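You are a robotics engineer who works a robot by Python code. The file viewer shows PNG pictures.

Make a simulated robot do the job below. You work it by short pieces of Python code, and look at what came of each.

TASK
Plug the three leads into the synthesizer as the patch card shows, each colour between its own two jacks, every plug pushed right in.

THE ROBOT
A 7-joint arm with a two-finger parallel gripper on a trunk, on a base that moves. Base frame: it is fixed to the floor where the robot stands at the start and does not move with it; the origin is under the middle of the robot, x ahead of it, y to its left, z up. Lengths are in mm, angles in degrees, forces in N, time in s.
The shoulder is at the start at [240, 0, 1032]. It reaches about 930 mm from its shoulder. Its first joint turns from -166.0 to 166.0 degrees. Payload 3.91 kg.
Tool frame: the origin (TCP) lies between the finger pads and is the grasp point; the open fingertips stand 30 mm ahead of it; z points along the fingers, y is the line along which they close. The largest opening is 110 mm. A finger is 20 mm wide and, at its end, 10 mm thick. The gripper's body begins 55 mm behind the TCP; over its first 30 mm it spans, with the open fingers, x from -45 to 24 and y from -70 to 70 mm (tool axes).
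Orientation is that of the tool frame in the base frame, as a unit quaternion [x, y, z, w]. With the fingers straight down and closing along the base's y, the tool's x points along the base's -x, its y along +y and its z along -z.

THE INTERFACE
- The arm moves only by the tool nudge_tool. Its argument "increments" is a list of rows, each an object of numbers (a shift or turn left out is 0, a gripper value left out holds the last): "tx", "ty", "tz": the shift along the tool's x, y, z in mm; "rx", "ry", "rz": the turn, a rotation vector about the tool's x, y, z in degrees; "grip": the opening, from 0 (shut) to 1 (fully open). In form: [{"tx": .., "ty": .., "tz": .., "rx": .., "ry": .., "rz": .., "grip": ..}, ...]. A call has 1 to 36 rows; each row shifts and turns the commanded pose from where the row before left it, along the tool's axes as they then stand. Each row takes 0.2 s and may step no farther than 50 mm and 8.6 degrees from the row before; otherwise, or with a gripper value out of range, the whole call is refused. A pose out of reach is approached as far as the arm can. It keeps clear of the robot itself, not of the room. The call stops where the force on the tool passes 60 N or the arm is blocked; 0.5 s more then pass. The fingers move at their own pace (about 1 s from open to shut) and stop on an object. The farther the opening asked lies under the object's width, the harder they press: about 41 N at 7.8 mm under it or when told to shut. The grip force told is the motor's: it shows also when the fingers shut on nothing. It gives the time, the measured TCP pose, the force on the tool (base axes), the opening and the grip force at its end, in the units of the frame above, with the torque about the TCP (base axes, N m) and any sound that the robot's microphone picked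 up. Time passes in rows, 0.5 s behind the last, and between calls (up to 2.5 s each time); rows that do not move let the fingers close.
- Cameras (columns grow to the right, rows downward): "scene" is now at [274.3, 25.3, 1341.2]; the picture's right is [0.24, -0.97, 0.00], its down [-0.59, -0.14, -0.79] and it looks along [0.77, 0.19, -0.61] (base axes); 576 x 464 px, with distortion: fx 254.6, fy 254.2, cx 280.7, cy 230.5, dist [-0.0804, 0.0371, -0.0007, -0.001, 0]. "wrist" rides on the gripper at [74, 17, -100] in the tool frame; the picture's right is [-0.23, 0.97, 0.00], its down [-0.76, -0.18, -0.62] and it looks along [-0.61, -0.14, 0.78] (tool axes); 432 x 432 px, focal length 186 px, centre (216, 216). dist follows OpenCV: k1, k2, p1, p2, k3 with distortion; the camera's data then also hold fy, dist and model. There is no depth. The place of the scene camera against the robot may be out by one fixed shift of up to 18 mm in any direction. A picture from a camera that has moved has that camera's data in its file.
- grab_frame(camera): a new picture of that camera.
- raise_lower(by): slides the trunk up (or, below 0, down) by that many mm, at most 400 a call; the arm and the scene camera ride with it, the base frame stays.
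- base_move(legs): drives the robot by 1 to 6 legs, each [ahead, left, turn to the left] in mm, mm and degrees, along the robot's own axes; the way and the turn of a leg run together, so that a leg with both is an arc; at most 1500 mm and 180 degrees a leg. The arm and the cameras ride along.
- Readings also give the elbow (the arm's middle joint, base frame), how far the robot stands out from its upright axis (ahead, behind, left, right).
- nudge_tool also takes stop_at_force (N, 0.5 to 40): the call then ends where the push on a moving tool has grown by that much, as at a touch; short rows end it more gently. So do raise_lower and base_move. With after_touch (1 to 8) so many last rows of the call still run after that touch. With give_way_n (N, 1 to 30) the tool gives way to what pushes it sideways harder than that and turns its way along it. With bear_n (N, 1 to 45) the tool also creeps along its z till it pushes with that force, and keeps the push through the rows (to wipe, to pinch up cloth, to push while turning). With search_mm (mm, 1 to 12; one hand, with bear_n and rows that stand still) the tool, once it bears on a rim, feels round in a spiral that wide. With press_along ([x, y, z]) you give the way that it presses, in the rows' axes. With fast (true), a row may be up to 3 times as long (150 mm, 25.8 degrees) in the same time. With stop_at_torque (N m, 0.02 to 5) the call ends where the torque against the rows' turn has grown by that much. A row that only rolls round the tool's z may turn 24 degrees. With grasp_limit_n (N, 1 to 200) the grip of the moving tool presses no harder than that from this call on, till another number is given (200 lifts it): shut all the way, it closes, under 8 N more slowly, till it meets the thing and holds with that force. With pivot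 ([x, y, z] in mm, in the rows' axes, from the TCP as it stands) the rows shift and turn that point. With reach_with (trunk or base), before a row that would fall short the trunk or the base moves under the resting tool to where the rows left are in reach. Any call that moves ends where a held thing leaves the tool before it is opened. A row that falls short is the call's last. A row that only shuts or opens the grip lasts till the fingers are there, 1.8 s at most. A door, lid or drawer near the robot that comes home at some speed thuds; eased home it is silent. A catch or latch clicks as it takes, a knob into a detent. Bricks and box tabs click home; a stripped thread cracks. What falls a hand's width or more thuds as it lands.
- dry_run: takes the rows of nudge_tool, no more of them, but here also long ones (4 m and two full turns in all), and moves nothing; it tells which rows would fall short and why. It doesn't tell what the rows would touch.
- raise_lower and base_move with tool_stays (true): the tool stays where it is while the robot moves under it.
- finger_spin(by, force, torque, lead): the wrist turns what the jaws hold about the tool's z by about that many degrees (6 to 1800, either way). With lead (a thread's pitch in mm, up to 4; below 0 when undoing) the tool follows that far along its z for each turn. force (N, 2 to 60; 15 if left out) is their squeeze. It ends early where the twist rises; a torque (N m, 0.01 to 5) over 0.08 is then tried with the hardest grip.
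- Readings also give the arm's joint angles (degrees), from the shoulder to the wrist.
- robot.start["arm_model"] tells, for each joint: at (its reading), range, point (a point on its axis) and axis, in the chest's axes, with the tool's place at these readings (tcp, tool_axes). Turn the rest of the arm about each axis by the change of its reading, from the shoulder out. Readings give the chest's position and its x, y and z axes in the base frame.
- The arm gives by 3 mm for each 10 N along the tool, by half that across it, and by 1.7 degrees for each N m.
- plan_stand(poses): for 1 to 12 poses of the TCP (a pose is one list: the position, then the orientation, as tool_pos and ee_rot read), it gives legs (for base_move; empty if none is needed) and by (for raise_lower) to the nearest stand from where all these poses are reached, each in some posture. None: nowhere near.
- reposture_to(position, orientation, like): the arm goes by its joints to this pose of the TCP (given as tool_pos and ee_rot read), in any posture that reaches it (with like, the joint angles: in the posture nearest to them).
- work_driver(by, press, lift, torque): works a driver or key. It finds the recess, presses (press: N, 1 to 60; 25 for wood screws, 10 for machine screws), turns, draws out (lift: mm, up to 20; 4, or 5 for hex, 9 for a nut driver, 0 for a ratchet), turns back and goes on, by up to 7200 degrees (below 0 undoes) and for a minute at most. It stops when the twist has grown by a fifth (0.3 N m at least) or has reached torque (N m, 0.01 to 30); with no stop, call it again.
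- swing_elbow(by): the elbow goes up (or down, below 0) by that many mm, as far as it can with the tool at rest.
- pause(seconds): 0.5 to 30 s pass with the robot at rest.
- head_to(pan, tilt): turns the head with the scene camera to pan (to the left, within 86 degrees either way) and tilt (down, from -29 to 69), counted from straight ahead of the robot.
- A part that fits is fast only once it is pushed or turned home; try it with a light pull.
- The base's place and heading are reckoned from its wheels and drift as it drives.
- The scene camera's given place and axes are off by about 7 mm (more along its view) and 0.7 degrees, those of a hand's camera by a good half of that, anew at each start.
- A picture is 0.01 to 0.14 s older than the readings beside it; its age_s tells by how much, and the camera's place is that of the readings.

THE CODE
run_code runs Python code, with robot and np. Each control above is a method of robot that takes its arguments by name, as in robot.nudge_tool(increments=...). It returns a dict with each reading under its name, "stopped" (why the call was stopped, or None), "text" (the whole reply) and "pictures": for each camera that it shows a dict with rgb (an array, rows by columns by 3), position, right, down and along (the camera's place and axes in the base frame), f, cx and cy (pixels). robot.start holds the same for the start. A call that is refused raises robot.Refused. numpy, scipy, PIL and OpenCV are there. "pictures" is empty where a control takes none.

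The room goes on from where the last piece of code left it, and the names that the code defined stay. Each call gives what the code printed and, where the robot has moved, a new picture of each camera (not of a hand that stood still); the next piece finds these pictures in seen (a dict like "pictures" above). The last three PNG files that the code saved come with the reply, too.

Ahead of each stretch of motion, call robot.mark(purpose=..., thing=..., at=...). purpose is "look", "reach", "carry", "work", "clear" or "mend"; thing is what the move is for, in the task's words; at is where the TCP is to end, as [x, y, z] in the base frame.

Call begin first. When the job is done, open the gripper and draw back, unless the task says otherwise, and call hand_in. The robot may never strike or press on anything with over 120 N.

Request:
begin()

```text
The code runs in /workdir/runs/start0.
time: 0.0
tool_pos: [537.8, -133.1, 966.2]
ee_rot: [-0.001, 1.0, 0.001, 0.001]
wrist_force: [0.0, -0.6, 1.2]
wrist_torque: [0.0, 0.02, 0.0]
grip_width: 110.0
gripper_force: 0.1
joint angles: [90.8, 96.5, -67.8, 132.3, 110.1, -101.6, 44.9]
elbow: [265.0, -358.7, 1085.5]
trunk travel left (down, up): [-547.0, 135.0]
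robot x, y, heading: [3.9, -0.9, 0.0]
stands out: [591.0, 340.0, 340.0, 428.0]
chest position: [140.2, -0.0, 1031.7]
chest axes: [[1.0, 0.0, 0.0], [0.0, 1.0, 0.0], [0.0, 0.0, 1.0]]
head pan, tilt: [13.6, 37.5]
at 0 s; pictures: scene, wrist
```

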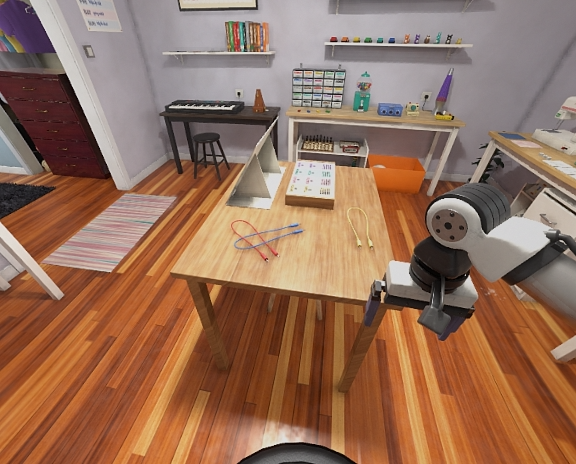

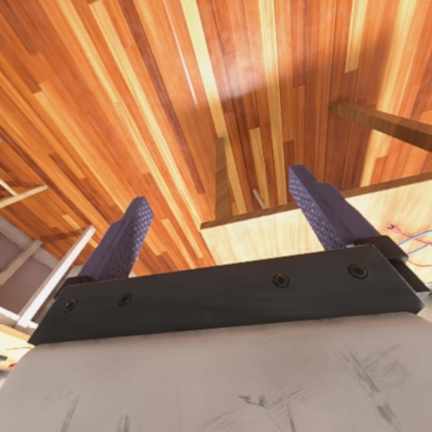

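```python
from PIL import Image
import json
s=robot.start
print(s.keys())
for k,v in s.items():
    if k not in('pictures','text'): print(k,v)
p=s['pictures']['scene']
print({k:v for k,v in p.items() if k!='rgb'})
print({k:v for k,v in s['pictures']['wrist'].items() if k!='rgb'})
im=Image.fromarray(p['rgb'])
im.crop((160,110,420,320)).resize((1300,1050),Image.LANCZOS).save('a.png')
```

```text
dict_keys(['stopped', 'text', 'time', 'tool_pos', 'ee_rot', 'wrist_force', 'wrist_torque', 'grip_width', 'gripper_force', 'joint angles', 'elbow', 'trunk travel left (down, up)', 'robot x, y, heading', 'stands out', 'chest position', 'chest axes', 'head pan, tilt', 'pictures', 'arm_model'])
stopped None
time 0.0
tool_pos [537.8, -133.1, 966.2]
ee_rot [-0.001, 1.0, 0.001, 0.001]
wrist_force [0.0, -0.6, 1.2]
wrist_torque [0.0, 0.02, 0.0]
grip_width 110.0
gripper_force 0.1
joint angles [90.8, 96.5, -67.8, 132.3, 110.1, -101.6, 44.9]
elbow [265.0, -358.7, 1085.5]
trunk travel left (down, up) [-547.0, 135.0]
robot x, y, heading [3.9, -0.9, 0.0]
stands out [591.0, 340.0, 340.0, 428.0]
chest position [140.2, -0.0, 1031.7]
chest axes [[1.0, 0.0, 0.0], [0.0, 1.0, 0.0], [0.0, 0.0, 1.0]]
head pan, tilt [13.6, 37.5]
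arm_model {'at': [90.8, 96.53, -67.79, 132.3, 110.1, -101.59, 44.86], 'range': [[-164.0, 164.0], [-66.0, 124.0], [-147.0, 147.0], [2.0, 147.0], [-164.0, 164.0], [-115.0, 115.0], [-172.0, 172.0]], 'point': [[100.0, 0.0, 100.0], [100.0, 0.0, 0.0], [98.5, -107.3, 12.3], [127.7, -356.6, 54.2], [229.3, -302.2, 89.2], [399.3, -133.1, 138.5], [399.4, -133.1, 68.5]], 'axis': [[0.0, 0.0, -1.0], [-0.9999, 0.014, 0.0], [-0.0139, -0.9934, 0.1137], [-0.3764, 0.1105, 0.9198], [0.6946, 0.6907, 0.2013], [0.7051, -0.7091, 0.0002], [0.0004, 0.0001, -1.0]], 'slides': [False, False, False, False, False, False, False], 'tcp': [399.4, -133.1, -66.5], 'tool_axes': [[-1.0, 0.0004, -0.0004], [0.0004, 1.0, 0.0001], [0.0004, 0.0001, -1.0]]}
{'position': array([ 274.3,   25.3, 1341.2]), 'right': array([ 0.2356, -0.9718,  0.    ]), 'down': array([-0.5917, -0.1435, -0.7933]), 'along': array([ 0.7709,  0.1869, -0.6089]), 'f': 254.6, 'cx': 280.7, 'cy': 230.5, 'fy': 254.2, 'dist': array([-0.0804,  0.0371, -0.0007, -0.001 ,  0.    ]), 'model': 'radial', 'age_s': 0.034}
{'position': array([ 464.8, -115.6, 1066.1]), 'right': array([2.279e-01, 9.736e-01, 6.000e-04]), 'down': array([ 0.7611, -0.1786,  0.6236]), 'along': array([ 0.6072, -0.1416, -0.7819]), 'f': 186.3, 'cx': 216.0, 'cy': 216.0, 'age_s': 0.021}
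at 0 s; pictures: a.png
```

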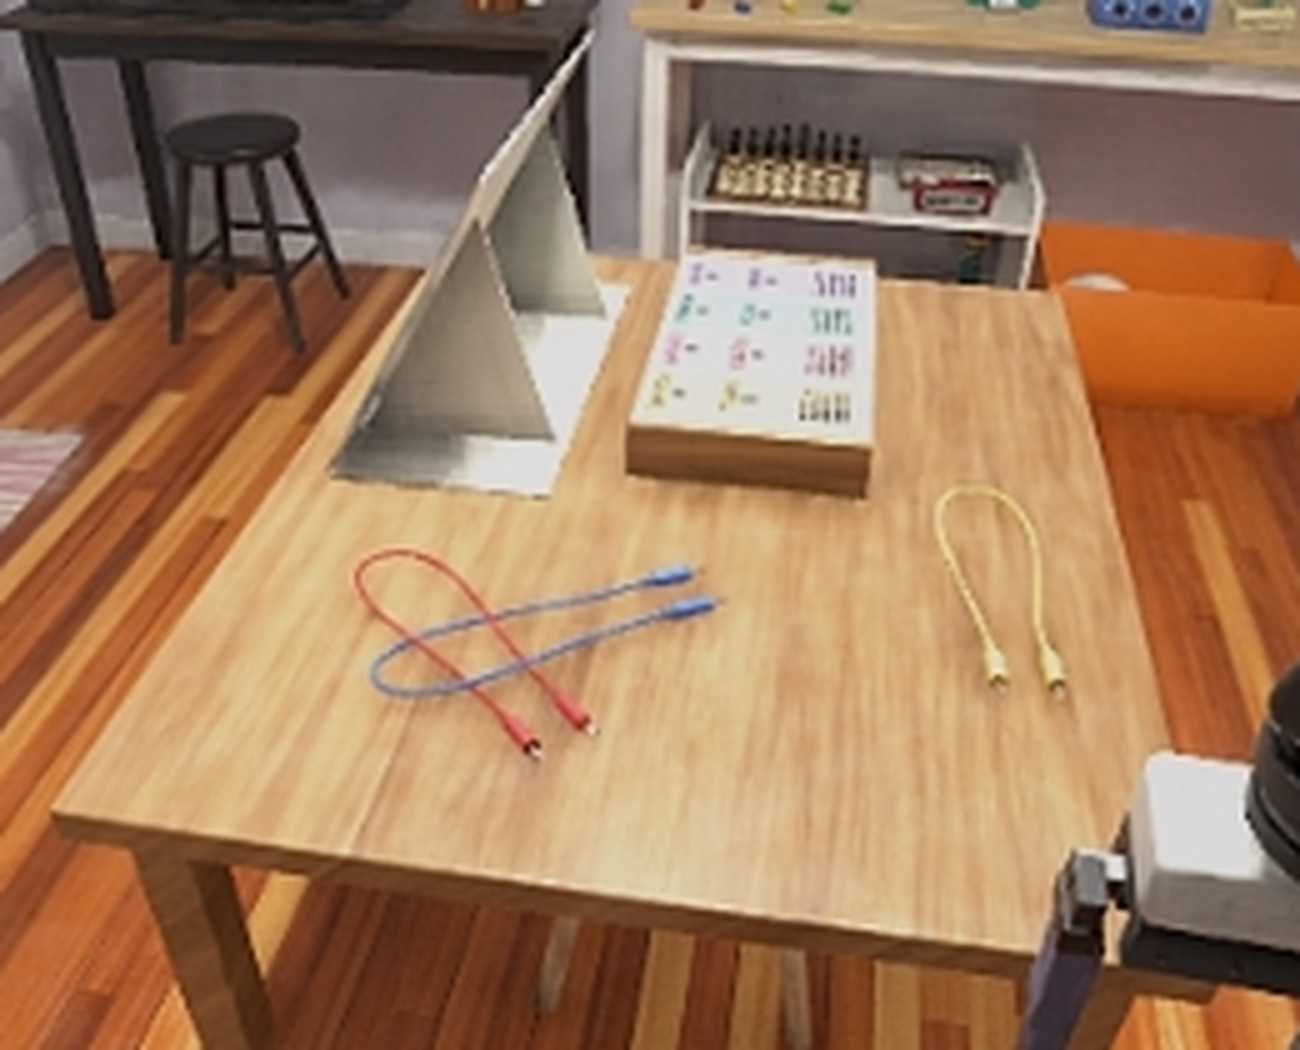

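```python
import cv2
from scipy.spatial.transform import Rotation as Rot
def ray(p,u,v):
    if 'dist' in p and p['dist'] is not None:
        K=np.array([[p['f'],0,p['cx']],[0,p.get('fy',p['f']),p['cy']],[0,0,1.]])
        xy=cv2.undistortPoints(np.array([[[u,v]]],float),K,np.array(p['dist'],float))[0,0]
    else:
        xy=np.array([(u-p['cx'])/p['f'],(v-p['cy'])/p['f']])
    d=xy[0]*np.array(p['right'])+xy[1]*np.array(p['down'])+np.array(p['along'])
    return np.array(p['position'],float),d/np.linalg.norm(d)
def onz(p,u,v,z):
    o,d=ray(p,u,v); return o+d*(z-o[2])/d[2]
def proj(p,X):
    X=np.atleast_2d(np.array(X,float))-np.array(p['position'])
    x=X@np.array(p['right']);y=X@np.array(p['down']);z=X@np.array(p['along'])
    x=x/z;y=y/z
    if 'dist' in p and p['dist'] is not None:
        k1,k2,p1,p2,k3=p['dist'];r2=x*x+y*y;c=1+k1*r2+k2*r2*r2+k3*r2**3
        x,y=x*c+2*p1*x*y+p2*(r2+2*x*x),y*c+p1*(r2+2*y*y)+2*p2*x*y
    return np.stack([p['f']*x+p['cx'],p.get('fy',p['f'])*y+p['cy']],1)
def tri(obs):
    A=np.zeros((3,3));b=np.zeros(3)
    for p,u,v in obs:
        o,d=ray(p,u,v);M=np.eye(3)-np.outer(d,d);A+=M;b+=M@o
    X=np.linalg.solve(A,b)
    return X,[np.round(proj(p,X)[0]-[u,v],1) for p,u,v in obs]
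def crop(p,box,sc,name,grid=True):
    from PIL import ImageDraw
    im=Image.fromarray(p['rgb'] if isinstance(p,dict) else p).crop(box)
    im=im.resize((int(im.width*sc),int(im.height*sc)),Image.BICUBIC)
    if grid:
        d=ImageDraw.Draw(im); st=10 if sc>=6 else 20
        for u in range((box[0]//st+1)*st,box[2],st):
            x=(u-box[0]+.5)*sc; d.line([x,0,x,8],fill=(0,0,0)); d.text((x+2,8),str(u),fill=(0,0,0))
        for v in range((box[1]//st+1)*st,box[3],st):
            y=(v-box[1]+.5)*sc; d.line([0,y,8,y],fill=(0,0,0)); d.text((10,y-5),str(v),fill=(0,0,0))
    im.save(name); return im
np.set_printoptions(precision=1,suppress=True)
S0=s['pictures']['scene'];W0=s['pictures']['wrist']
print(onz(S0,224,371,0),onz(S0,344,392,0))
crop(W0,(300,150,432,300),7,'b.png')
crop(S0,(160,220,420,400),5,'a.png')
for z in (700,750,800):
    print(z,[onz(S0,u,v,z) for u,v in [(171,273),(371,169),(248,160),(226,205),(270,209),(285,204),(333,209)]])
```

```text
[757.5 439.6   0. ] [ 800.  -161.7    0. ]
700 [array([763.4, 531.8, 700. ]), array([1823.3, -172.4,  700. ]), array([1772.9,  608.6,  700. ]), array([1219.2,  523.3,  700. ]), array([1234.2,  309.2,  700. ]), array([1293.9,  251.3,  700. ]), array([1304.1,   23.6,  700. ])]
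750 [array([725.3, 492.3, 750. ]), array([1702.5, -157. ,  750. ]), array([1656.1,  563.2,  750. ]), array([1145.6,  484.5,  750. ]), array([1159.4,  287.1,  750. ]), array([1214.4,  233.7,  750. ]), array([1223.8,   23.7,  750. ])]
800 [array([687.1, 452.8, 800. ]), array([1581.7, -141.6,  800. ]), array([1539.2,  517.7,  800. ]), array([1071.9,  445.6,  800. ]), array([1084.5,  264.9,  800. ]), array([1134.9,  216. ,  800. ]), array([1143.5,   23.9,  800. ])]
at 0 s; pictures: b.png, a.png
```

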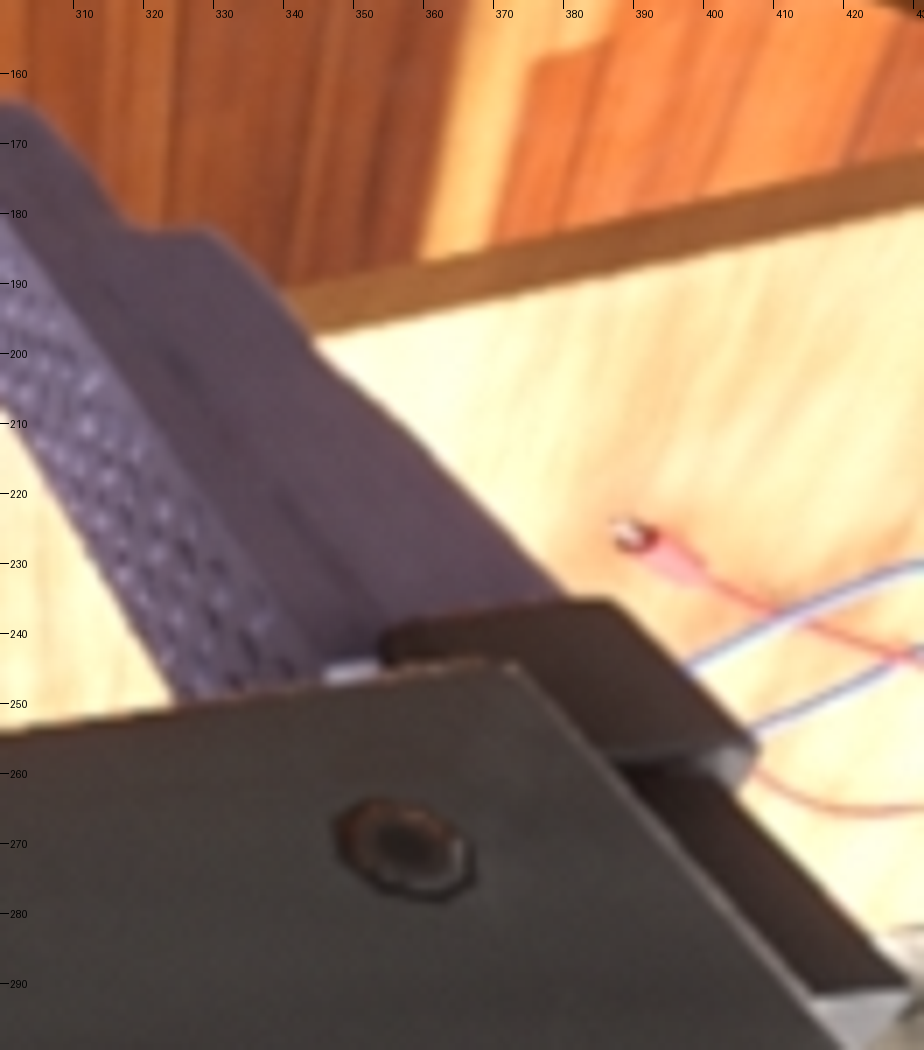

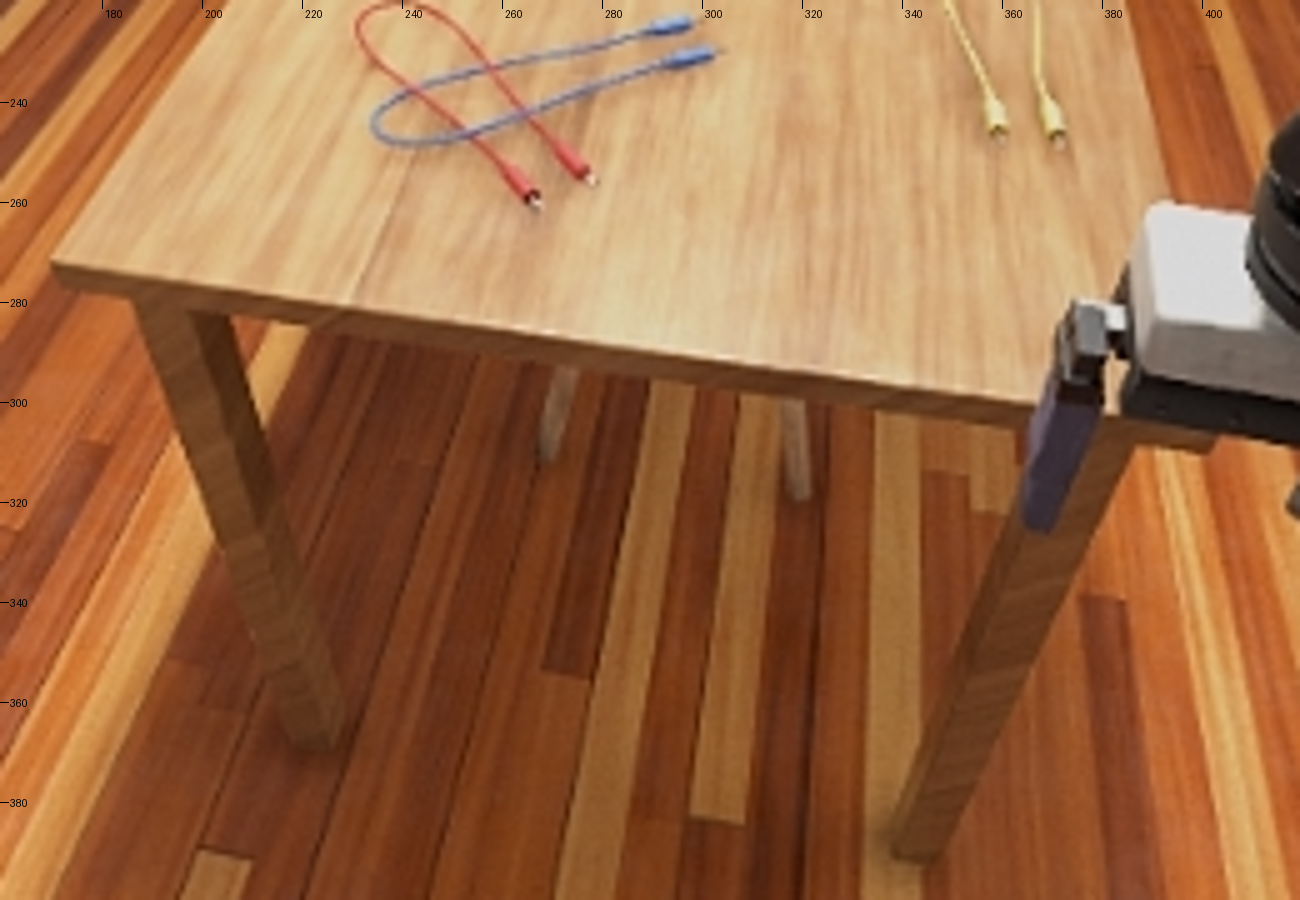

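```python
print(tri([(S0,266,259),(W0,390,226)]))
print(tri([(S0,403.5,305),(W0,200,229)]))
Z=750
for n,(u,v) in dict(fl=(170,272),fr=(403.5,305),br=(372,168),bl=(248,160),red1=(266,259),red2=(277,254),blue1=(297,223),blue2=(302,230),y1=(359,246),y2=(371,247),synFL=(285,204),synFR=(333,209),cardFL=(226,205),cardFR=(270,209),cardBR=(286,167)).items():
    print(n,onz(S0,u,v,Z))
for n,(u,v) in dict(stool=(197,180),stool2=(220,180),desk1=(179,173),door=(122,190),rug1=(44,263),rug2=(115,271),rug3=(176,196),wleg=(60,298),rleg=(560,358),orange=(420,192),tleg=(430,195),rleg2=(467,205)).items():
    print(n,onz(S0,u,v,0))
crop(S0,(0,0,576,464),2.5,'a.png',False)
```

```text
(array([855.7, 220.5, 739.6]), [array([-1. ,  2.9]), array([0.2, 4.2])])
(array([ 947.8, -295. ,  523.1]), [array([-1. ,  2.2]), array([-0.3,  2.3])])
fl [728.3 497.9 750. ]
fr [ 769.4 -209.8  750. ]
br [1718.6 -163.4  750. ]
bl [1656.1  563.2  750. ]
red1 [859.5 217.5 750. ]
red2 [891.9 188.  750. ]
blue1 [1085.6  155.4  750. ]
blue2 [1045.   128.3  750. ]
y1 [1000.2  -85.6  750. ]
y2 [1004.6 -127.7  750. ]
synFL [1214.4  233.7  750. ]
synFR [1223.8   23.7  750. ]
cardFL [1145.6  484.5  750. ]
cardFR [1159.4  287.1  750. ]
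cardBR [1607.6  317.4  750. ]
stool [2694.  1630.7    0. ]
stool2 [2754.5 1361.9    0. ]
desk1 [2822.6 1952.7    0. ]
door [2280.  2353.8    0. ]
rug1 [1143.2 2104.9    0. ]
rug2 [1210.2 1502.     0. ]
rug3 [2297.3 1665.5    0. ]
wleg [ 911.8 1682.6    0. ]
rleg [ 1232.2 -1282.      0. ]
orange [3019.3 -901.7    0. ]
tleg [2975.5 -998.9    0. ]
rleg2 [ 2849.1 -1340.4     0. ]
at 0 s; pictures: a.png
```

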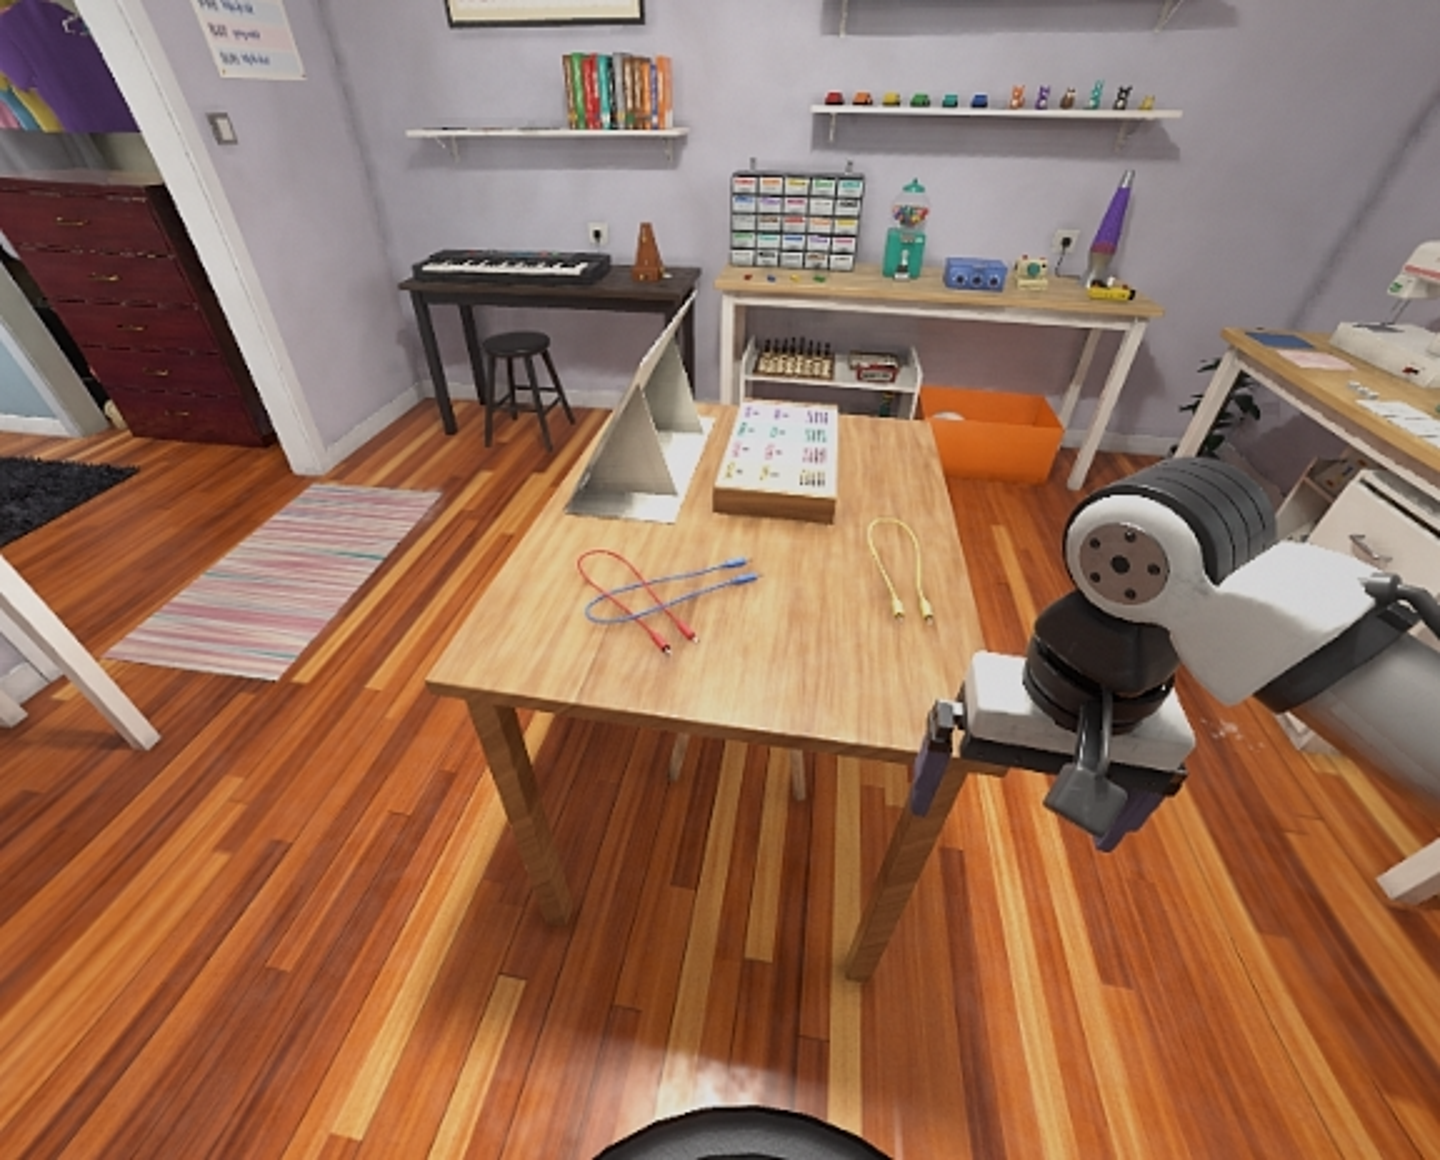

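```python
for u,v in [(0,463),(0,400),(0,350),(0,300),(100,463),(575,463),(575,400),(575,365),(520,298),(480,463)]:
    print((u,v),onz(S0,u,v,0))
# card top corners
for (u,v,x) in [(256,146,1150),(278,117,1610)]:
    o,d=ray(S0,u,v); print(o+d*(x-o[0])/d[0])
help(robot.base_move)
print([m for m in dir(robot) if not m.startswith('_')])
```

```text
(0, 463) [ 238.9 1156.9    0. ]
(0, 400) [ 389.3 1405.7    0. ]
(0, 350) [ 561.9 1674.7    0. ]
(0, 300) [ 808.1 2046.2    0. ]
(100, 463) [307.6 778.4   0. ]
(575, 463) [  777.  -1050.4     0. ]
(575, 400) [ 1025.8 -1213.4     0. ]
(575, 365) [ 1210.9 -1328.5     0. ]
(520, 298) [ 1628.1 -1285.6     0. ]
(480, 463) [ 667.5 -704.2    0. ]
[1150.   330.7 1023.8]
[1610.   363.2 1019.4]
Help on function call in module __main__:

call(**given)

['Refused', 'start']
at 0 s; pictures: none, as the robot has not moved
```

```python
robot.mark(purpose="look",thing="the floor on the way to the patch card",at=[538,-133,966])
r=robot.head_to(pan=70,tilt=42)
print(r['text'])
```

```text
time: 1.7
tool_pos: [537.8, -133.1, 966.2]
ee_rot: [-0.001, 1.0, 0.001, 0.001]
wrist_force: [-0.5, -0.5, -0.1]
wrist_torque: [-0.01, 0.02, 0.01]
grip_width: 110.0
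gripper_force: 0.1
joint angles: [90.8, 96.5, -67.8, 132.3, 110.1, -101.6, 44.9]
elbow: [265.0, -358.7, 1085.5]
trunk travel left (down, up): [-547.0, 135.0]
robot x, y, heading: [3.9, -0.9, 0.0]
stands out: [591.0, 340.0, 340.0, 428.0]
chest position: [140.2, -0.0, 1031.7]
chest axes: [[1.0, 0.0, 0.0], [0.0, 1.0, 0.0], [0.0, 0.0, 1.0]]
head pan, tilt: [70.0, 42.0]
at 2 s; pictures: scene, wrist
```

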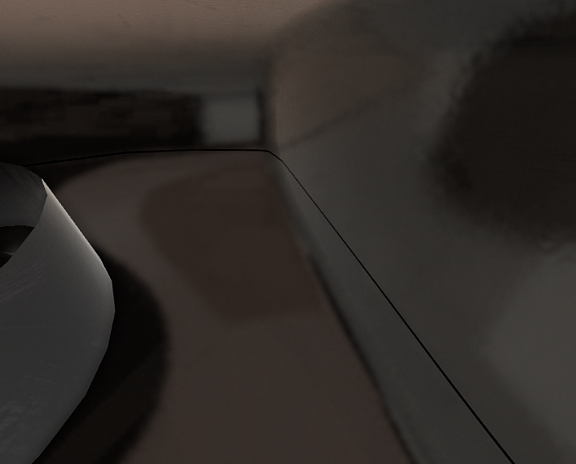

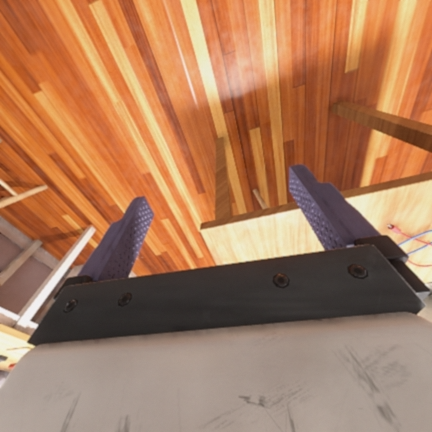

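```python
print({k:v for k,v in seen['scene'].items() if k!='rgb'})
r=robot.head_to(pan=40,tilt=38)
```

```text
{'position': array([ 205.3,   96.8, 1332.9]), 'right': array([ 0.9, -0.3,  0. ]), 'down': array([-0.2, -0.6, -0.7]), 'along': array([ 0.3,  0.7, -0.7]), 'f': 254.6, 'cx': 280.7, 'cy': 230.5, 'fy': 254.2, 'dist': array([-0.1,  0. , -0. , -0. ,  0. ]), 'model': 'radial', 'age_s': 0.033}
at 3 s; pictures: scene, wrist
```

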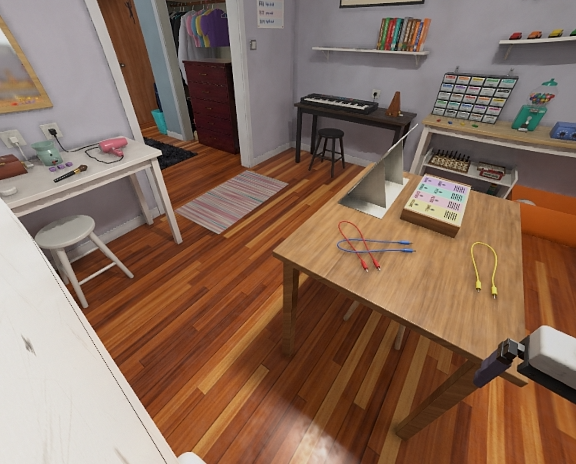

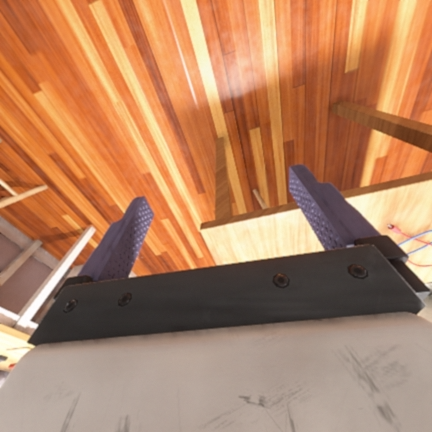

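```python
S1=seen['scene']
for u,v in [(85,308),(132,278),(179,243),(67,284),(120,380),(100,340)]:
    print((u,v),onz(S1,u,v,0))
crop(S1,(320,150,520,310),6,'a.png')
```

```text
(85, 308) [ 158.7 1603.9    0. ]
(132, 278) [ 474.4 1621.6    0. ]
(179, 243) [ 905.6 1697.1    0. ]
(67, 284) [ 146.4 1916.6    0. ]
(120, 380) [ 119.2 1003.3    0. ]
(100, 340) [ 137.3 1304.1    0. ]
at 3 s; pictures: a.png
```

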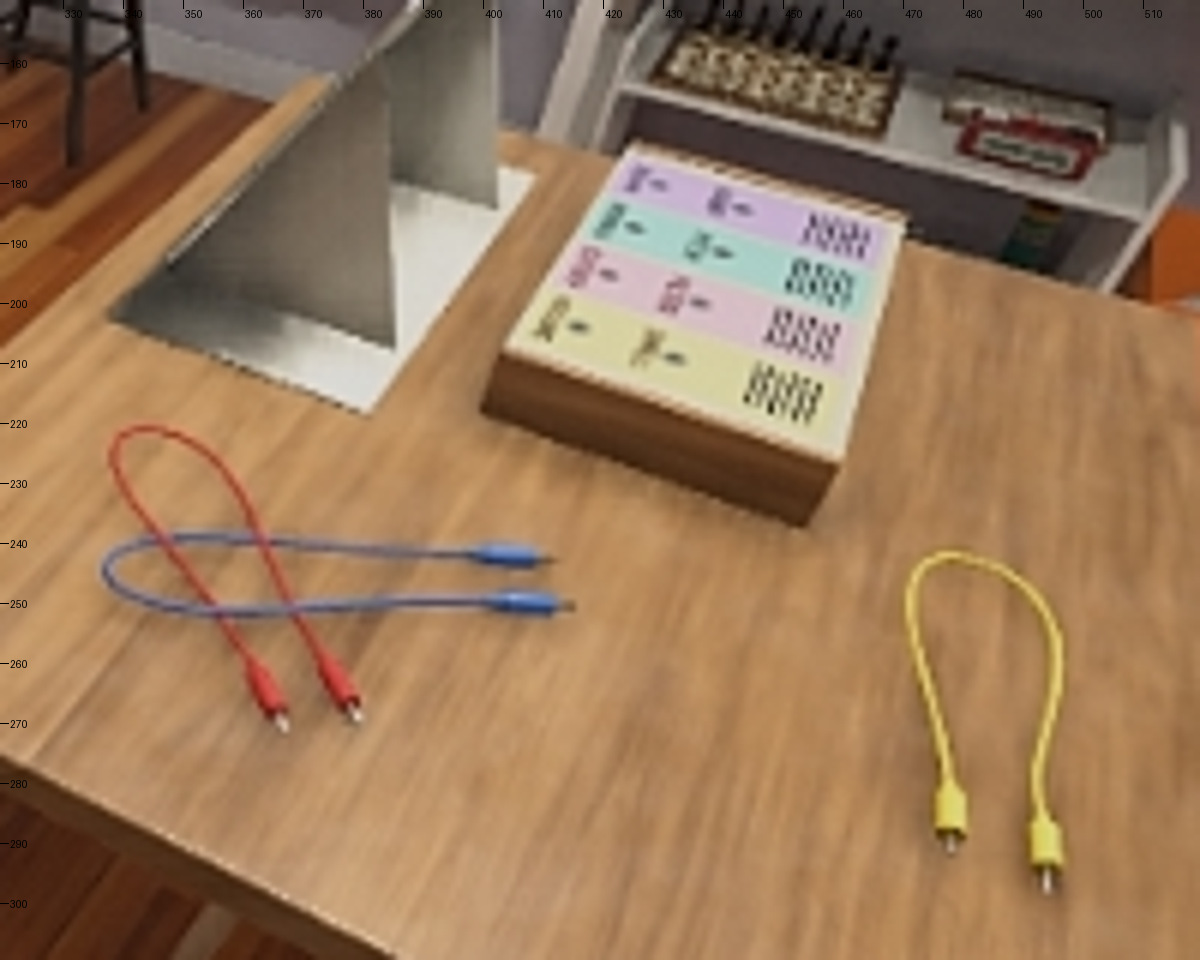

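```python
def sim_legs(pose,legs,n=20):
    x,y,h=pose;out=[]
    for a,l,t in legs:
        for i in range(n):
            hm=np.radians(h+t/n/2)
            x+=(a*np.cos(hm)-l*np.sin(hm))/n;y+=(a*np.sin(hm)+l*np.cos(hm))/n;h+=t/n
            out.append((x,y,h))
    return np.array(out)
legs=[[40,820,-39],[40,820,-39]]
P=sim_legs((3.9,-.9,0),legs)
print(P[-1],np.min(np.hypot(P[:,0]-728,P[:,1]-498)))
h=np.radians(P[-1,2]);tp=[P[-1,0]+534*np.cos(h)+133*np.sin(h),P[-1,1]+534*np.sin(h)-133*np.cos(h),966];print(tp)
robot.mark(purpose="look",thing="the patch card",at=[float(v) for v in tp])
r=robot.base_move(legs=legs);print(r['text'])
r=robot.head_to(pan=18,tilt=40)
```

```text
[1015.6 1131.   -78. ] 469.9952535882442
[np.float64(996.5741230941247), np.float64(580.9798937440354), 966]
time: 16.2
tool_pos: [994.9, 589.1, 965.5]
ee_rot: [0.644, 0.765, 0.0, -0.001]
wrist_force: [-0.3, 0.1, -1.2]
wrist_torque: [-0.02, 0.0, 0.02]
grip_width: 110.0
gripper_force: 0.0
joint angles: [90.8, 96.5, -67.8, 132.3, 110.1, -101.6, 44.9]
elbow: [727.5, 819.9, 1085.9]
trunk travel left (down, up): [-547.0, 135.0]
robot x, y, heading: [1036.3, 1143.2, -79.9]
stands out: [591.0, 340.0, 340.0, 428.0]
chest position: [1054.8, 1005.1, 1030.9]
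chest axes: [[0.174, -0.9847, 0.0001], [0.9847, 0.174, 0.0003], [-0.0003, 0.0, 1.0]]
head pan, tilt: [40.0, 38.0]
at 17 s; pictures: scene, wrist
```

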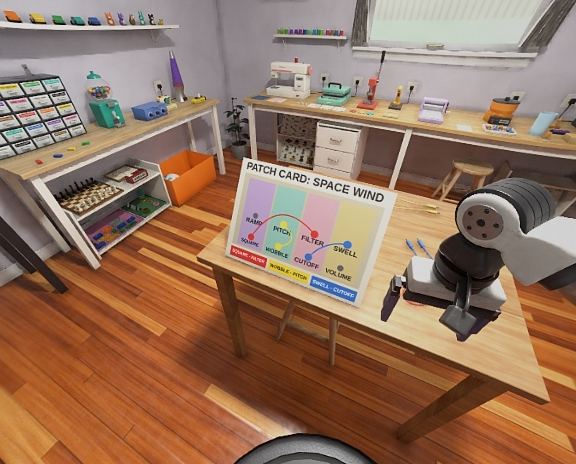

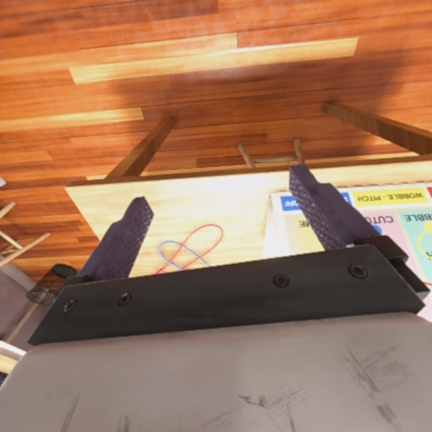

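```python
S2=seen['scene'];W2=seen['wrist']
def avg(cam,n=6):
    ps=[robot.grab_frame(camera=cam) for i in range(n)]
    ps=[p['pictures'][cam] if 'pictures' in p else p for p in ps]
    q=dict(ps[-1]);q['rgb']=np.mean([p['rgb'].astype(float) for p in ps],0).round().astype(np.uint8);return q
S2=avg('scene',4)
crop(S2,(215,145,410,320),6,'a.png',False)
crop(S2,(280,60,576,300),4,'b.png',True)
crop(W2,(130,190,270,290),8,'c.png',True)
```

```text
at 17 s; pictures: a.png, b.png, c.png
```

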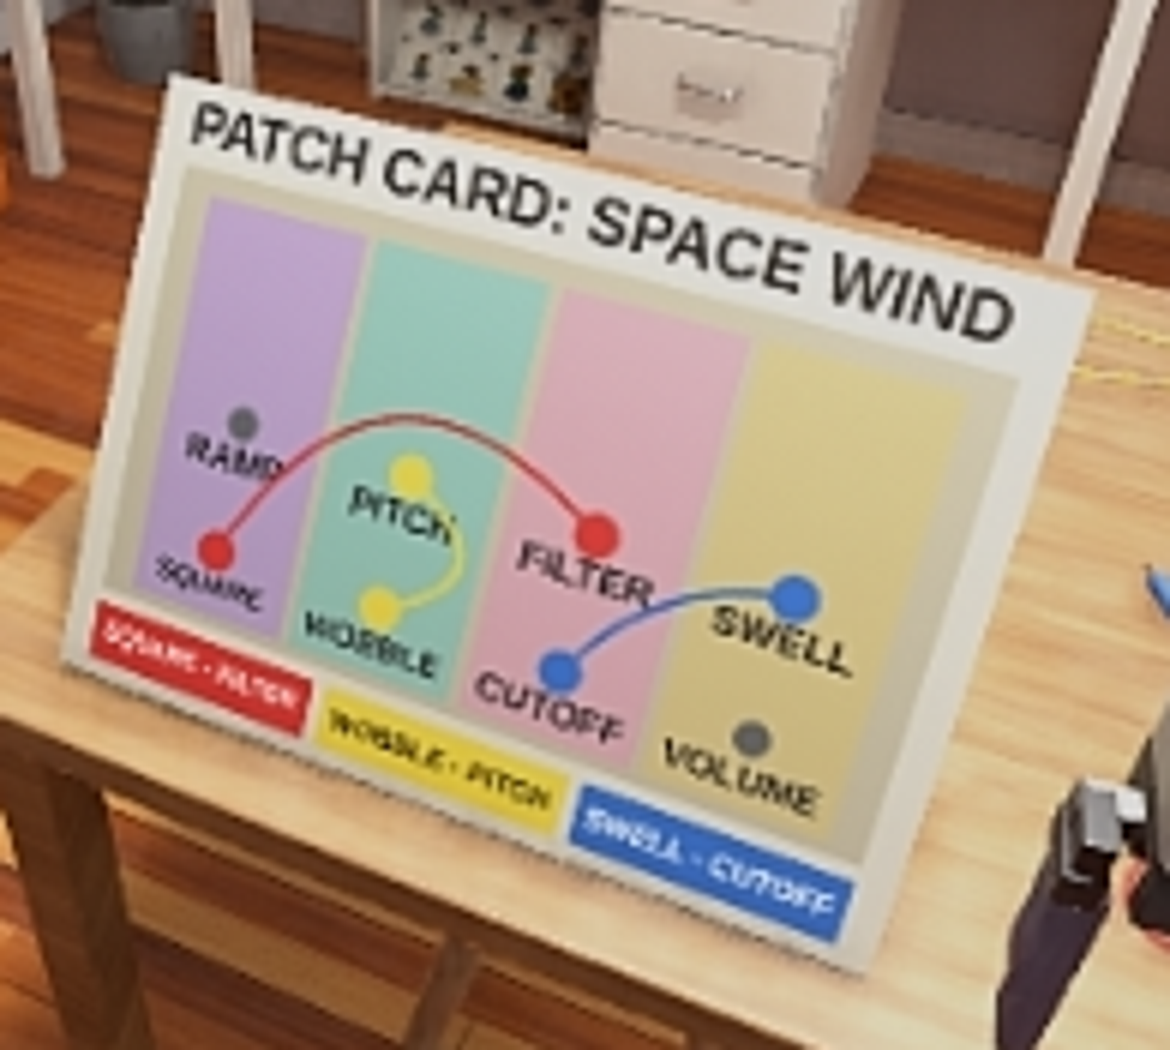

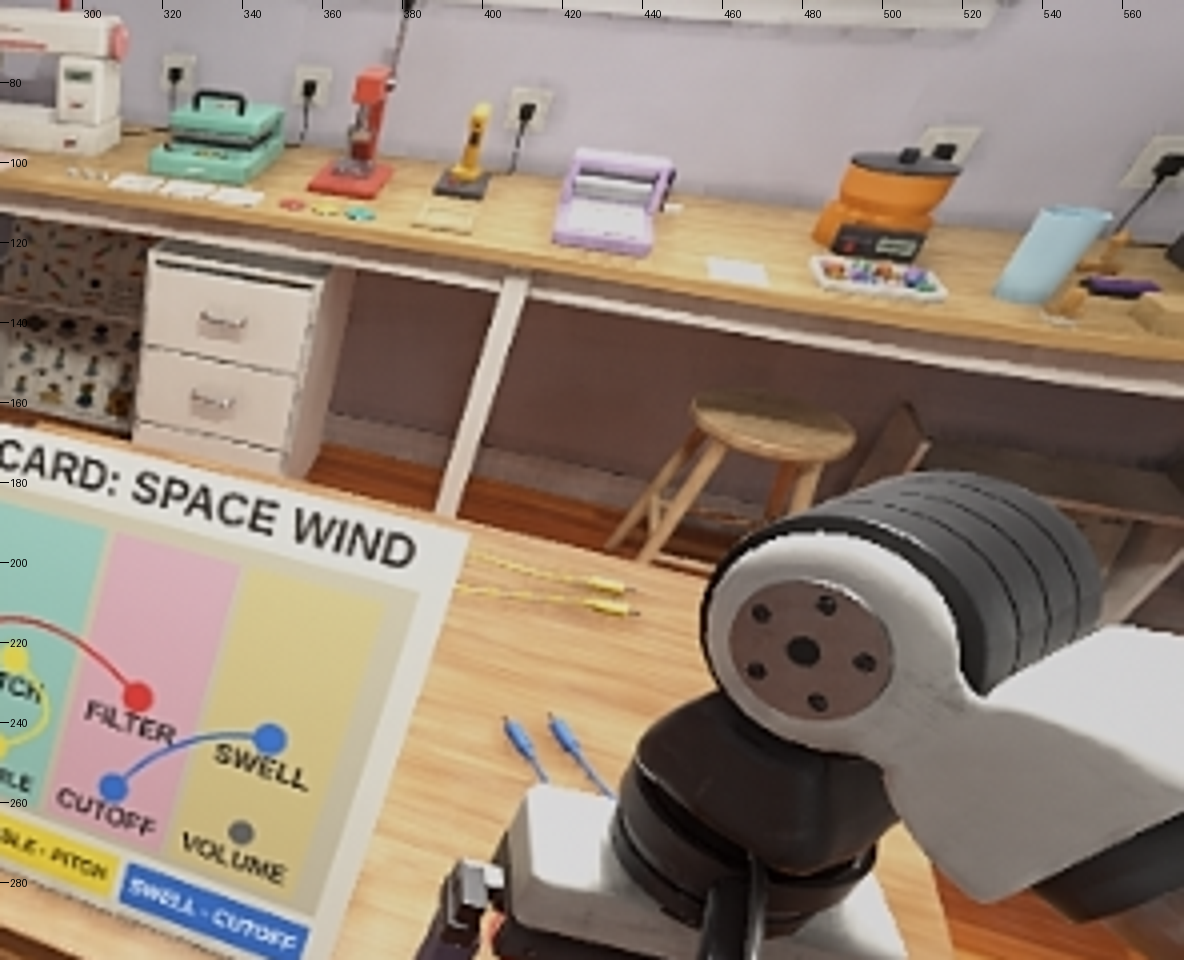

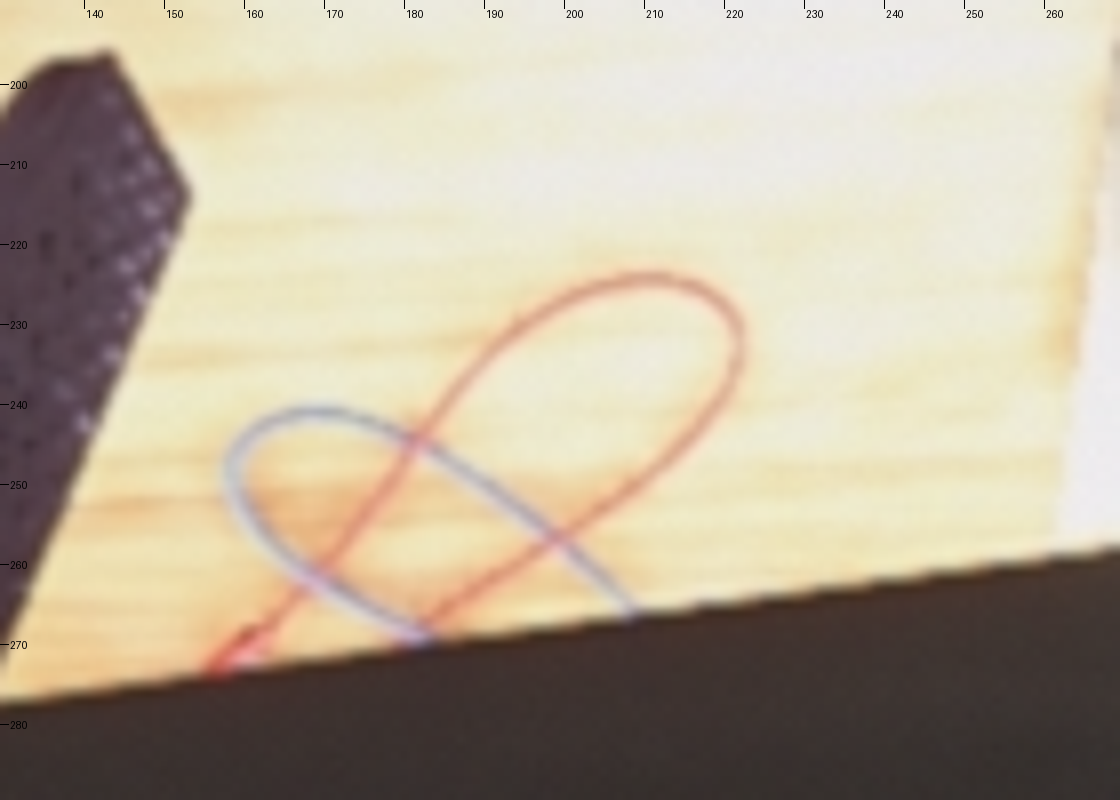

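```python
print('blue1 tip',tri([(S0,300.5,223.5),(S2,405,238)]))
print('blue2 tip',tri([(S0,304.5,229.5),(S2,417,237)]))
print('y1 tip',tri([(S0,359.8,248.5),(S2,439.5,212.5)]))
print('y2 tip',tri([(S0,371.8,249.5),(S2,438,207)]))
print('corner',tri([(S0,170,272),(S2,549,402),(W2,65,187)]))
print('corner',tri([(S2,549,402),(W2,65,187)]))
print('cardtop near',tri([(S0,256,146),(S2,397,193)]),tri([(S0,278,117),(S2,243,157)]))
print('stool',onz(S0,268.5,311,0),onz(S0,319,319,0),onz(S2,278,338,0),onz(S2,333,366,0))
print('legs',onz(S2,241,356,0),onz(S2,403,441,0))
print('right stuff',onz(S2,431,197,0),onz(S2,352,179,0),onz(S2,390,190,0))
J1=dict(SQUARE=(429.3,180.3),RAMP=(443,184.3),WOBBLE=(425.2,187.4),PITCH=(439.8,191.6),CUTOFF=(420.8,195.2),FILTER=(436,199.8),VOLUME=(415.8,204),SWELL=(431.8,209.2))
for n,(u,v) in J1.items(): print(n,onz(S1,u,v,800))
for n,(a,b) in dict(b1=((398,241.7),(411.5,242.7)),b2=((400.5,249.7),(415,250.5)),r1=((361.5,259),(366.8,271.2)),r2=((373,258.5),(379.3,269.7)),y1=((477.6,279.5),(478,291.7)),y2=((493.2,284.7),(494,297.7))).items():
    A=onz(S1,*a,755);B=onz(S1,*b,755);print(n,A,B,np.linalg.norm(B-A).round(1),np.degrees(np.arctan2(*(B-A)[1::-1])).round(1))
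print(onz(S1,399.7,218,748),onz(S1,453.5,237,748),onz(S1,403.3,207.7,800),onz(S1,459.5,226,800))
```

```text
blue1 tip (array([1038.8,  136.2,  781.4]), [array([-0.4,  0.5]), array([-0.2, -0.7])])
blue2 tip (array([1002.9,  115.1,  783.8]), [array([-0.4,  0.5]), array([-0.2, -0.6])])
y1 tip (array([939.2, -79.1, 785.3]), [array([-0.8,  1. ]), array([-0.3, -1. ])])
y2 tip (array([ 945.3, -118.7,  784.1]), [array([-0.7,  0.9]), array([-0.2, -0.8])])
corner (array([714.7, 498.1, 761.4]), [array([-3.5,  0.6]), array([-0.7,  0.5]), array([5.7, 3.8])])
corner (array([740. , 522.9, 797. ]), [array([-1.1,  0.8]), array([-0.6,  1.3])])
cardtop near (array([1109.7,  318.5, 1035.3]), [array([-0.5,  0.8]), array([-0.2, -1.4])]) (array([1519.6,  340.4, 1040.8]), [array([-0. ,  0.1]), array([-0. , -0.1])])
stool [1161.7  317.6    0. ] [1177.4    7.5    0. ] [1440.6  296.1    0. ] [1121.9  298.6    0. ]
legs [1562.7  474.5    0. ] [755.9 454.1   0. ]
right stuff [  778.8 -1685.6     0. ] [ 1584.9 -1655.2    -0. ] [ 1172.8 -1619.6     0. ]
SQUARE [1536.2  219.6  800. ]
RAMP [1536.8  157.6  800. ]
WOBBLE [1446.8  214.6  800. ]
PITCH [1450.3  152.1  800. ]
CUTOFF [1358.7  209.3  800. ]
FILTER [1362.1  147.1  800. ]
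VOLUME [1269.4  204.   800. ]
SWELL [1272.1  141.5  800. ]
b1 [1045.5  185.5  755. ] [1071.9  145.1  755. ] 48.2 -56.9
b2 [1008.6  163.2  755. ] [1037.4  121.9  755. ] 50.3 -55.1
r1 [879.  248.4 755. ] [839.5 210.7 755. ] 54.6 -136.4
r2 [905.8 219.7 755. ] [870.9 182.6 755. ] 50.9 -133.3
y1 [1027.6  -74.9  755. ] [974.  -83.5 755. ] 54.3 -170.9
y2 [1034.6 -116.   755. ] [ 978.9 -123.7  755. ] 56.2 -172.1
[1209.6  235.3  748. ] [1220.3   30.6  748. ] [1206.8  234.6  800. ] [1220.6   30.2  800. ]
at 17 s; pictures: none, as the robot has not moved
```

```python
from scipy.optimize import least_squares
AM=s['arm_model'];Q0=np.array(AM['at']);RNG=np.array(AM['range']);PT=np.array(AM['point']);AX=np.array(AM['axis']);AX/=np.linalg.norm(AX,axis=1)[:,None]
T0=np.array(AM['tcp']);R0=np.array(AM['tool_axes']).T
def rod(a,t):
    K=np.array([[0,-a[2],a[1]],[a[2],0,-a[0]],[-a[1],a[0],0]]);return np.eye(3)+np.sin(t)*K+(1-np.cos(t))*K@K
def fk(q,pts=False):
    R=np.eye(3);t=np.zeros(3);P=[]
    for i in range(7):
        P.append(R@PT[i]+t)
        Ri=rod(AX[i],np.radians(q[i]-Q0[i]));ti=PT[i]-Ri@PT[i]
        t=R@ti+t;R=R@Ri
    if pts: return R@T0+t,R@R0,np.array(P)
    return R@T0+t,R@R0
def chest_of(x,y,h,z):
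    Rz=rod([0,0,1],np.radians(h));return np.array([x,y,z])+Rz@[138,0,0],Rz
def ik(p,R,ch,q0,w=0.02):
    c,Rc=ch;pl=Rc.T@(np.array(p)-c);Rl=Rc.T@R
    mid=RNG.mean(1);half=(RNG[:,1]-RNG[:,0])/2
    def f(q):
        a,B=fk(q)
        return np.r_[a-pl,300*Rot.from_matrix(B@Rl.T).as_rotvec(),w*(q-q0),2*((q-mid)/half)**6]
    o=least_squares(f,np.clip(q0,RNG[:,0]+.1,RNG[:,1]-.1),bounds=(RNG[:,0],RNG[:,1]),max_nfev=60)
    return o.x,np.linalg.norm(o.fun[:6])
TH=42
def Rpick(az,th=None):
    th=np.radians(TH if th is None else th);a=np.array([np.cos(np.radians(az)),np.sin(np.radians(az)),0]);up=np.array([0,0,1.])
    z=np.cos(th)*a-np.sin(th)*up;x=np.sin(th)*a+np.cos(th)*up
    return np.stack([x,np.cross(z,x),z],1)
def Rins(az,th=None):
    th=np.radians(TH if th is None else th);a=np.array([np.cos(np.radians(az)),np.sin(np.radians(az)),0]);up=np.array([0,0,1.])
    z=np.sin(th)*a-np.cos(th)*up;x=-np.cos(th)*a-np.sin(th)*up
    return np.stack([x,np.cross(z,x),z],1)
picks=dict(b1=([1015,165,785],-57),b2=([980,145,785],-55),r1=([835,228,785],-136),r2=([862,200,785],-133),y1=([972,-70,785],-171),y2=([980,-108,785],-172),sec=([1000,150,785],180))
jk=dict(SQUARE=(1472,212),WOBBLE=(1387,207),PITCH=(1390,148),CUTOFF=(1303,202),FILTER=(1306,143),SWELL=(1221,138))
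rng=np.random.default_rng(0)
def best(p,R,ch,n=4):
    out=[]
    for i in range(n):
        q,e=ik(p,R,ch,Q0+(rng.normal(0,30,7) if i else 0),0.005)
        out.append((e>1,-np.min(np.minimum(q-RNG[:,0],RNG[:,1]-q)) if e<=1 else e,q,e))
    out.sort(key=lambda t:t[:2]);return out[0]
for name,st,az in [('front',(400,130,3,1140),3),('right',(1080,-520,93,1140),93)]:
    ch=chest_of(*st);print(name)
    for n,(p,a) in picks.items():
        R=Rpick(a);o=best(np.array(p)-20*R[:,2],R,ch);print(' ',n,o[2],'margin',round(-o[1],1),'err',round(o[3],1),'elbow',ch[0]+ch[1]@fk(o[2],True)[2][3])
    for n,p in jk.items():
        R=Rins(az);o=best(np.array([*p,850])-20*R[:,2],R,ch);print(' ',n,o[2],'margin',round(-o[1],1),'err',round(o[3],1),'elbow',ch[0]+ch[1]@fk(o[2],True)[2][3])
```

```text
front
  b1 [  25.2   97.5 -131.5  126.4   58.1  -99.5  -11.7] margin 15.5 err 0.0 elbow [ 980.9   30.7 1164.1]
  b2 [  27.3   97.7 -134.5  133.5   54.5 -100.8   -7.7] margin 12.5 err 0.0 elbow [ 976.1   17.  1163.9]
  r1 [  25.4   89.5 -123.3  118.6  110.6  -92.1   47.5] margin 22.9 err 0.0 elbow [ 981.5   32.5 1117.2]
  r2 [  27.6   92.  -124.9  117.4  108.7  -93.4   40.6] margin 21.6 err 0.0 elbow [ 977.5   18.7 1132.2]
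  y1 [  59.6   94.2 -126.9   87.   110.6 -100.    14.2] margin 15.0 err 0.0 elbow [ 859.8 -143.  1145.5]
  y2 [  60.4   93.9 -127.6   81.2  109.5 -101.2    8.8] margin 13.8 err 0.0 elbow [ 855.5 -146.3 1142.7]
  sec [  42.9   87.8 -118.7   87.8  122.9  -96.2   41.6] margin 18.8 err 0.0 elbow [ 933.1  -64.1 1109.3]
  SQUARE [ 17.4  70.7 -66.9  41.9  42.8 -51.3  26.7] margin 39.9 err 0.0 elbow [ 979.4   88.4 1034.2]
  WOBBLE [ 35.9  72.9 -86.7  75.   42.8 -57.4  48. ] margin 51.1 err 0.0 elbow [ 946.1  -15.5 1036. ]
  PITCH [ 40.6  66.7 -78.2  74.9  40.8 -59.   36.5] margin 56.0 err 0.0 elbow [ 922.8  -33.9 1004.1]
  CUTOFF [ 47.4  69.5 -89.8  96.5  36.2 -65.8  55.4] margin 49.2 err 0.0 elbow [ 903.6  -68.1 1014.2]
  FILTER [ 53.8  68.6 -89.   96.4  38.8 -62.9  48.4] margin 50.6 err 0.0 elbow [ 877.   -95.4 1009.5]
  SWELL [ 64.6  71.8 -97.4 114.2  35.8 -65.6  58.1] margin 32.8 err 0.0 elbow [ 830.7 -140.4 1023.4]
right
  b1 [  17.2   90.7 -126.7   67.3  118.1 -103.7   12.7] margin 11.3 err 0.0 elbow [1128.7   73.8 1123.5]
  b2 [  14.6   91.2 -126.3   70.9  119.5 -102.4   16.4] margin 12.6 err 0.0 elbow [1112.2   76.4 1126.7]
  r1 [ 22.5  69.3 -89.2  56.2 119.9 -87.1  78.2] margin 27.9 err 0.0 elbow [1146.6   47.1 1013.2]
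  r2 [ 28.9  70.5 -94.1  65.1 121.6 -86.2  77.8] margin 28.8 err 0.0 elbow [1183.7   37.7 1017.6]
  y1 [ 103.8   62.9 -124.7  138.4   88.5  -63.6  117. ] margin 8.6 err 0.0 elbow [1378.7 -312.2  957.9]
  y2 [ 112.7   64.8 -130.6  143.1   85.9  -64.1  114.7] margin 3.9 err 0.0 elbow [1374.2 -363.4  966. ]
  sec [ 77.3  52.6 -94.9 106.2  94.6 -71.6 116.7] margin 40.8 err 0.0 elbow [1331.6 -171.8  918.8]
  SQUARE [100.4  65.3 -84.1  92.   74.3 -55.1 -13.4] margin 55.0 err 0.0 elbow [1397.9 -289.8  992.8]
  WOBBLE [102.9  64.1 -89.3 106.6  63.8 -55.8   2.1] margin 40.4 err 0.0 elbow [1392.8 -303.4  983.1]
  PITCH [ 110.8   81.7 -103.5  114.2   71.   -39.6    8.5] margin 32.8 err 0.0 elbow [1416.1 -358.1 1079.7]
  CUTOFF [101.7  68.4 -96.9 118.   54.  -54.3  20.8] margin 29.0 err 0.0 elbow [1402.2 -298.1 1003.6]
  FILTER [ 110.4   77.2 -104.3  126.1   54.8  -46.9   24.9] margin 20.9 err 0.0 elbow [1411.  -354.1 1051.7]
  SWELL [ 105.7   74.2 -107.   135.5   41.2  -55.4   40.4] margin 11.5 err 0.0 elbow [1410.1 -325.  1031.9]
at 17 s; pictures: none, as the robot has not moved
```

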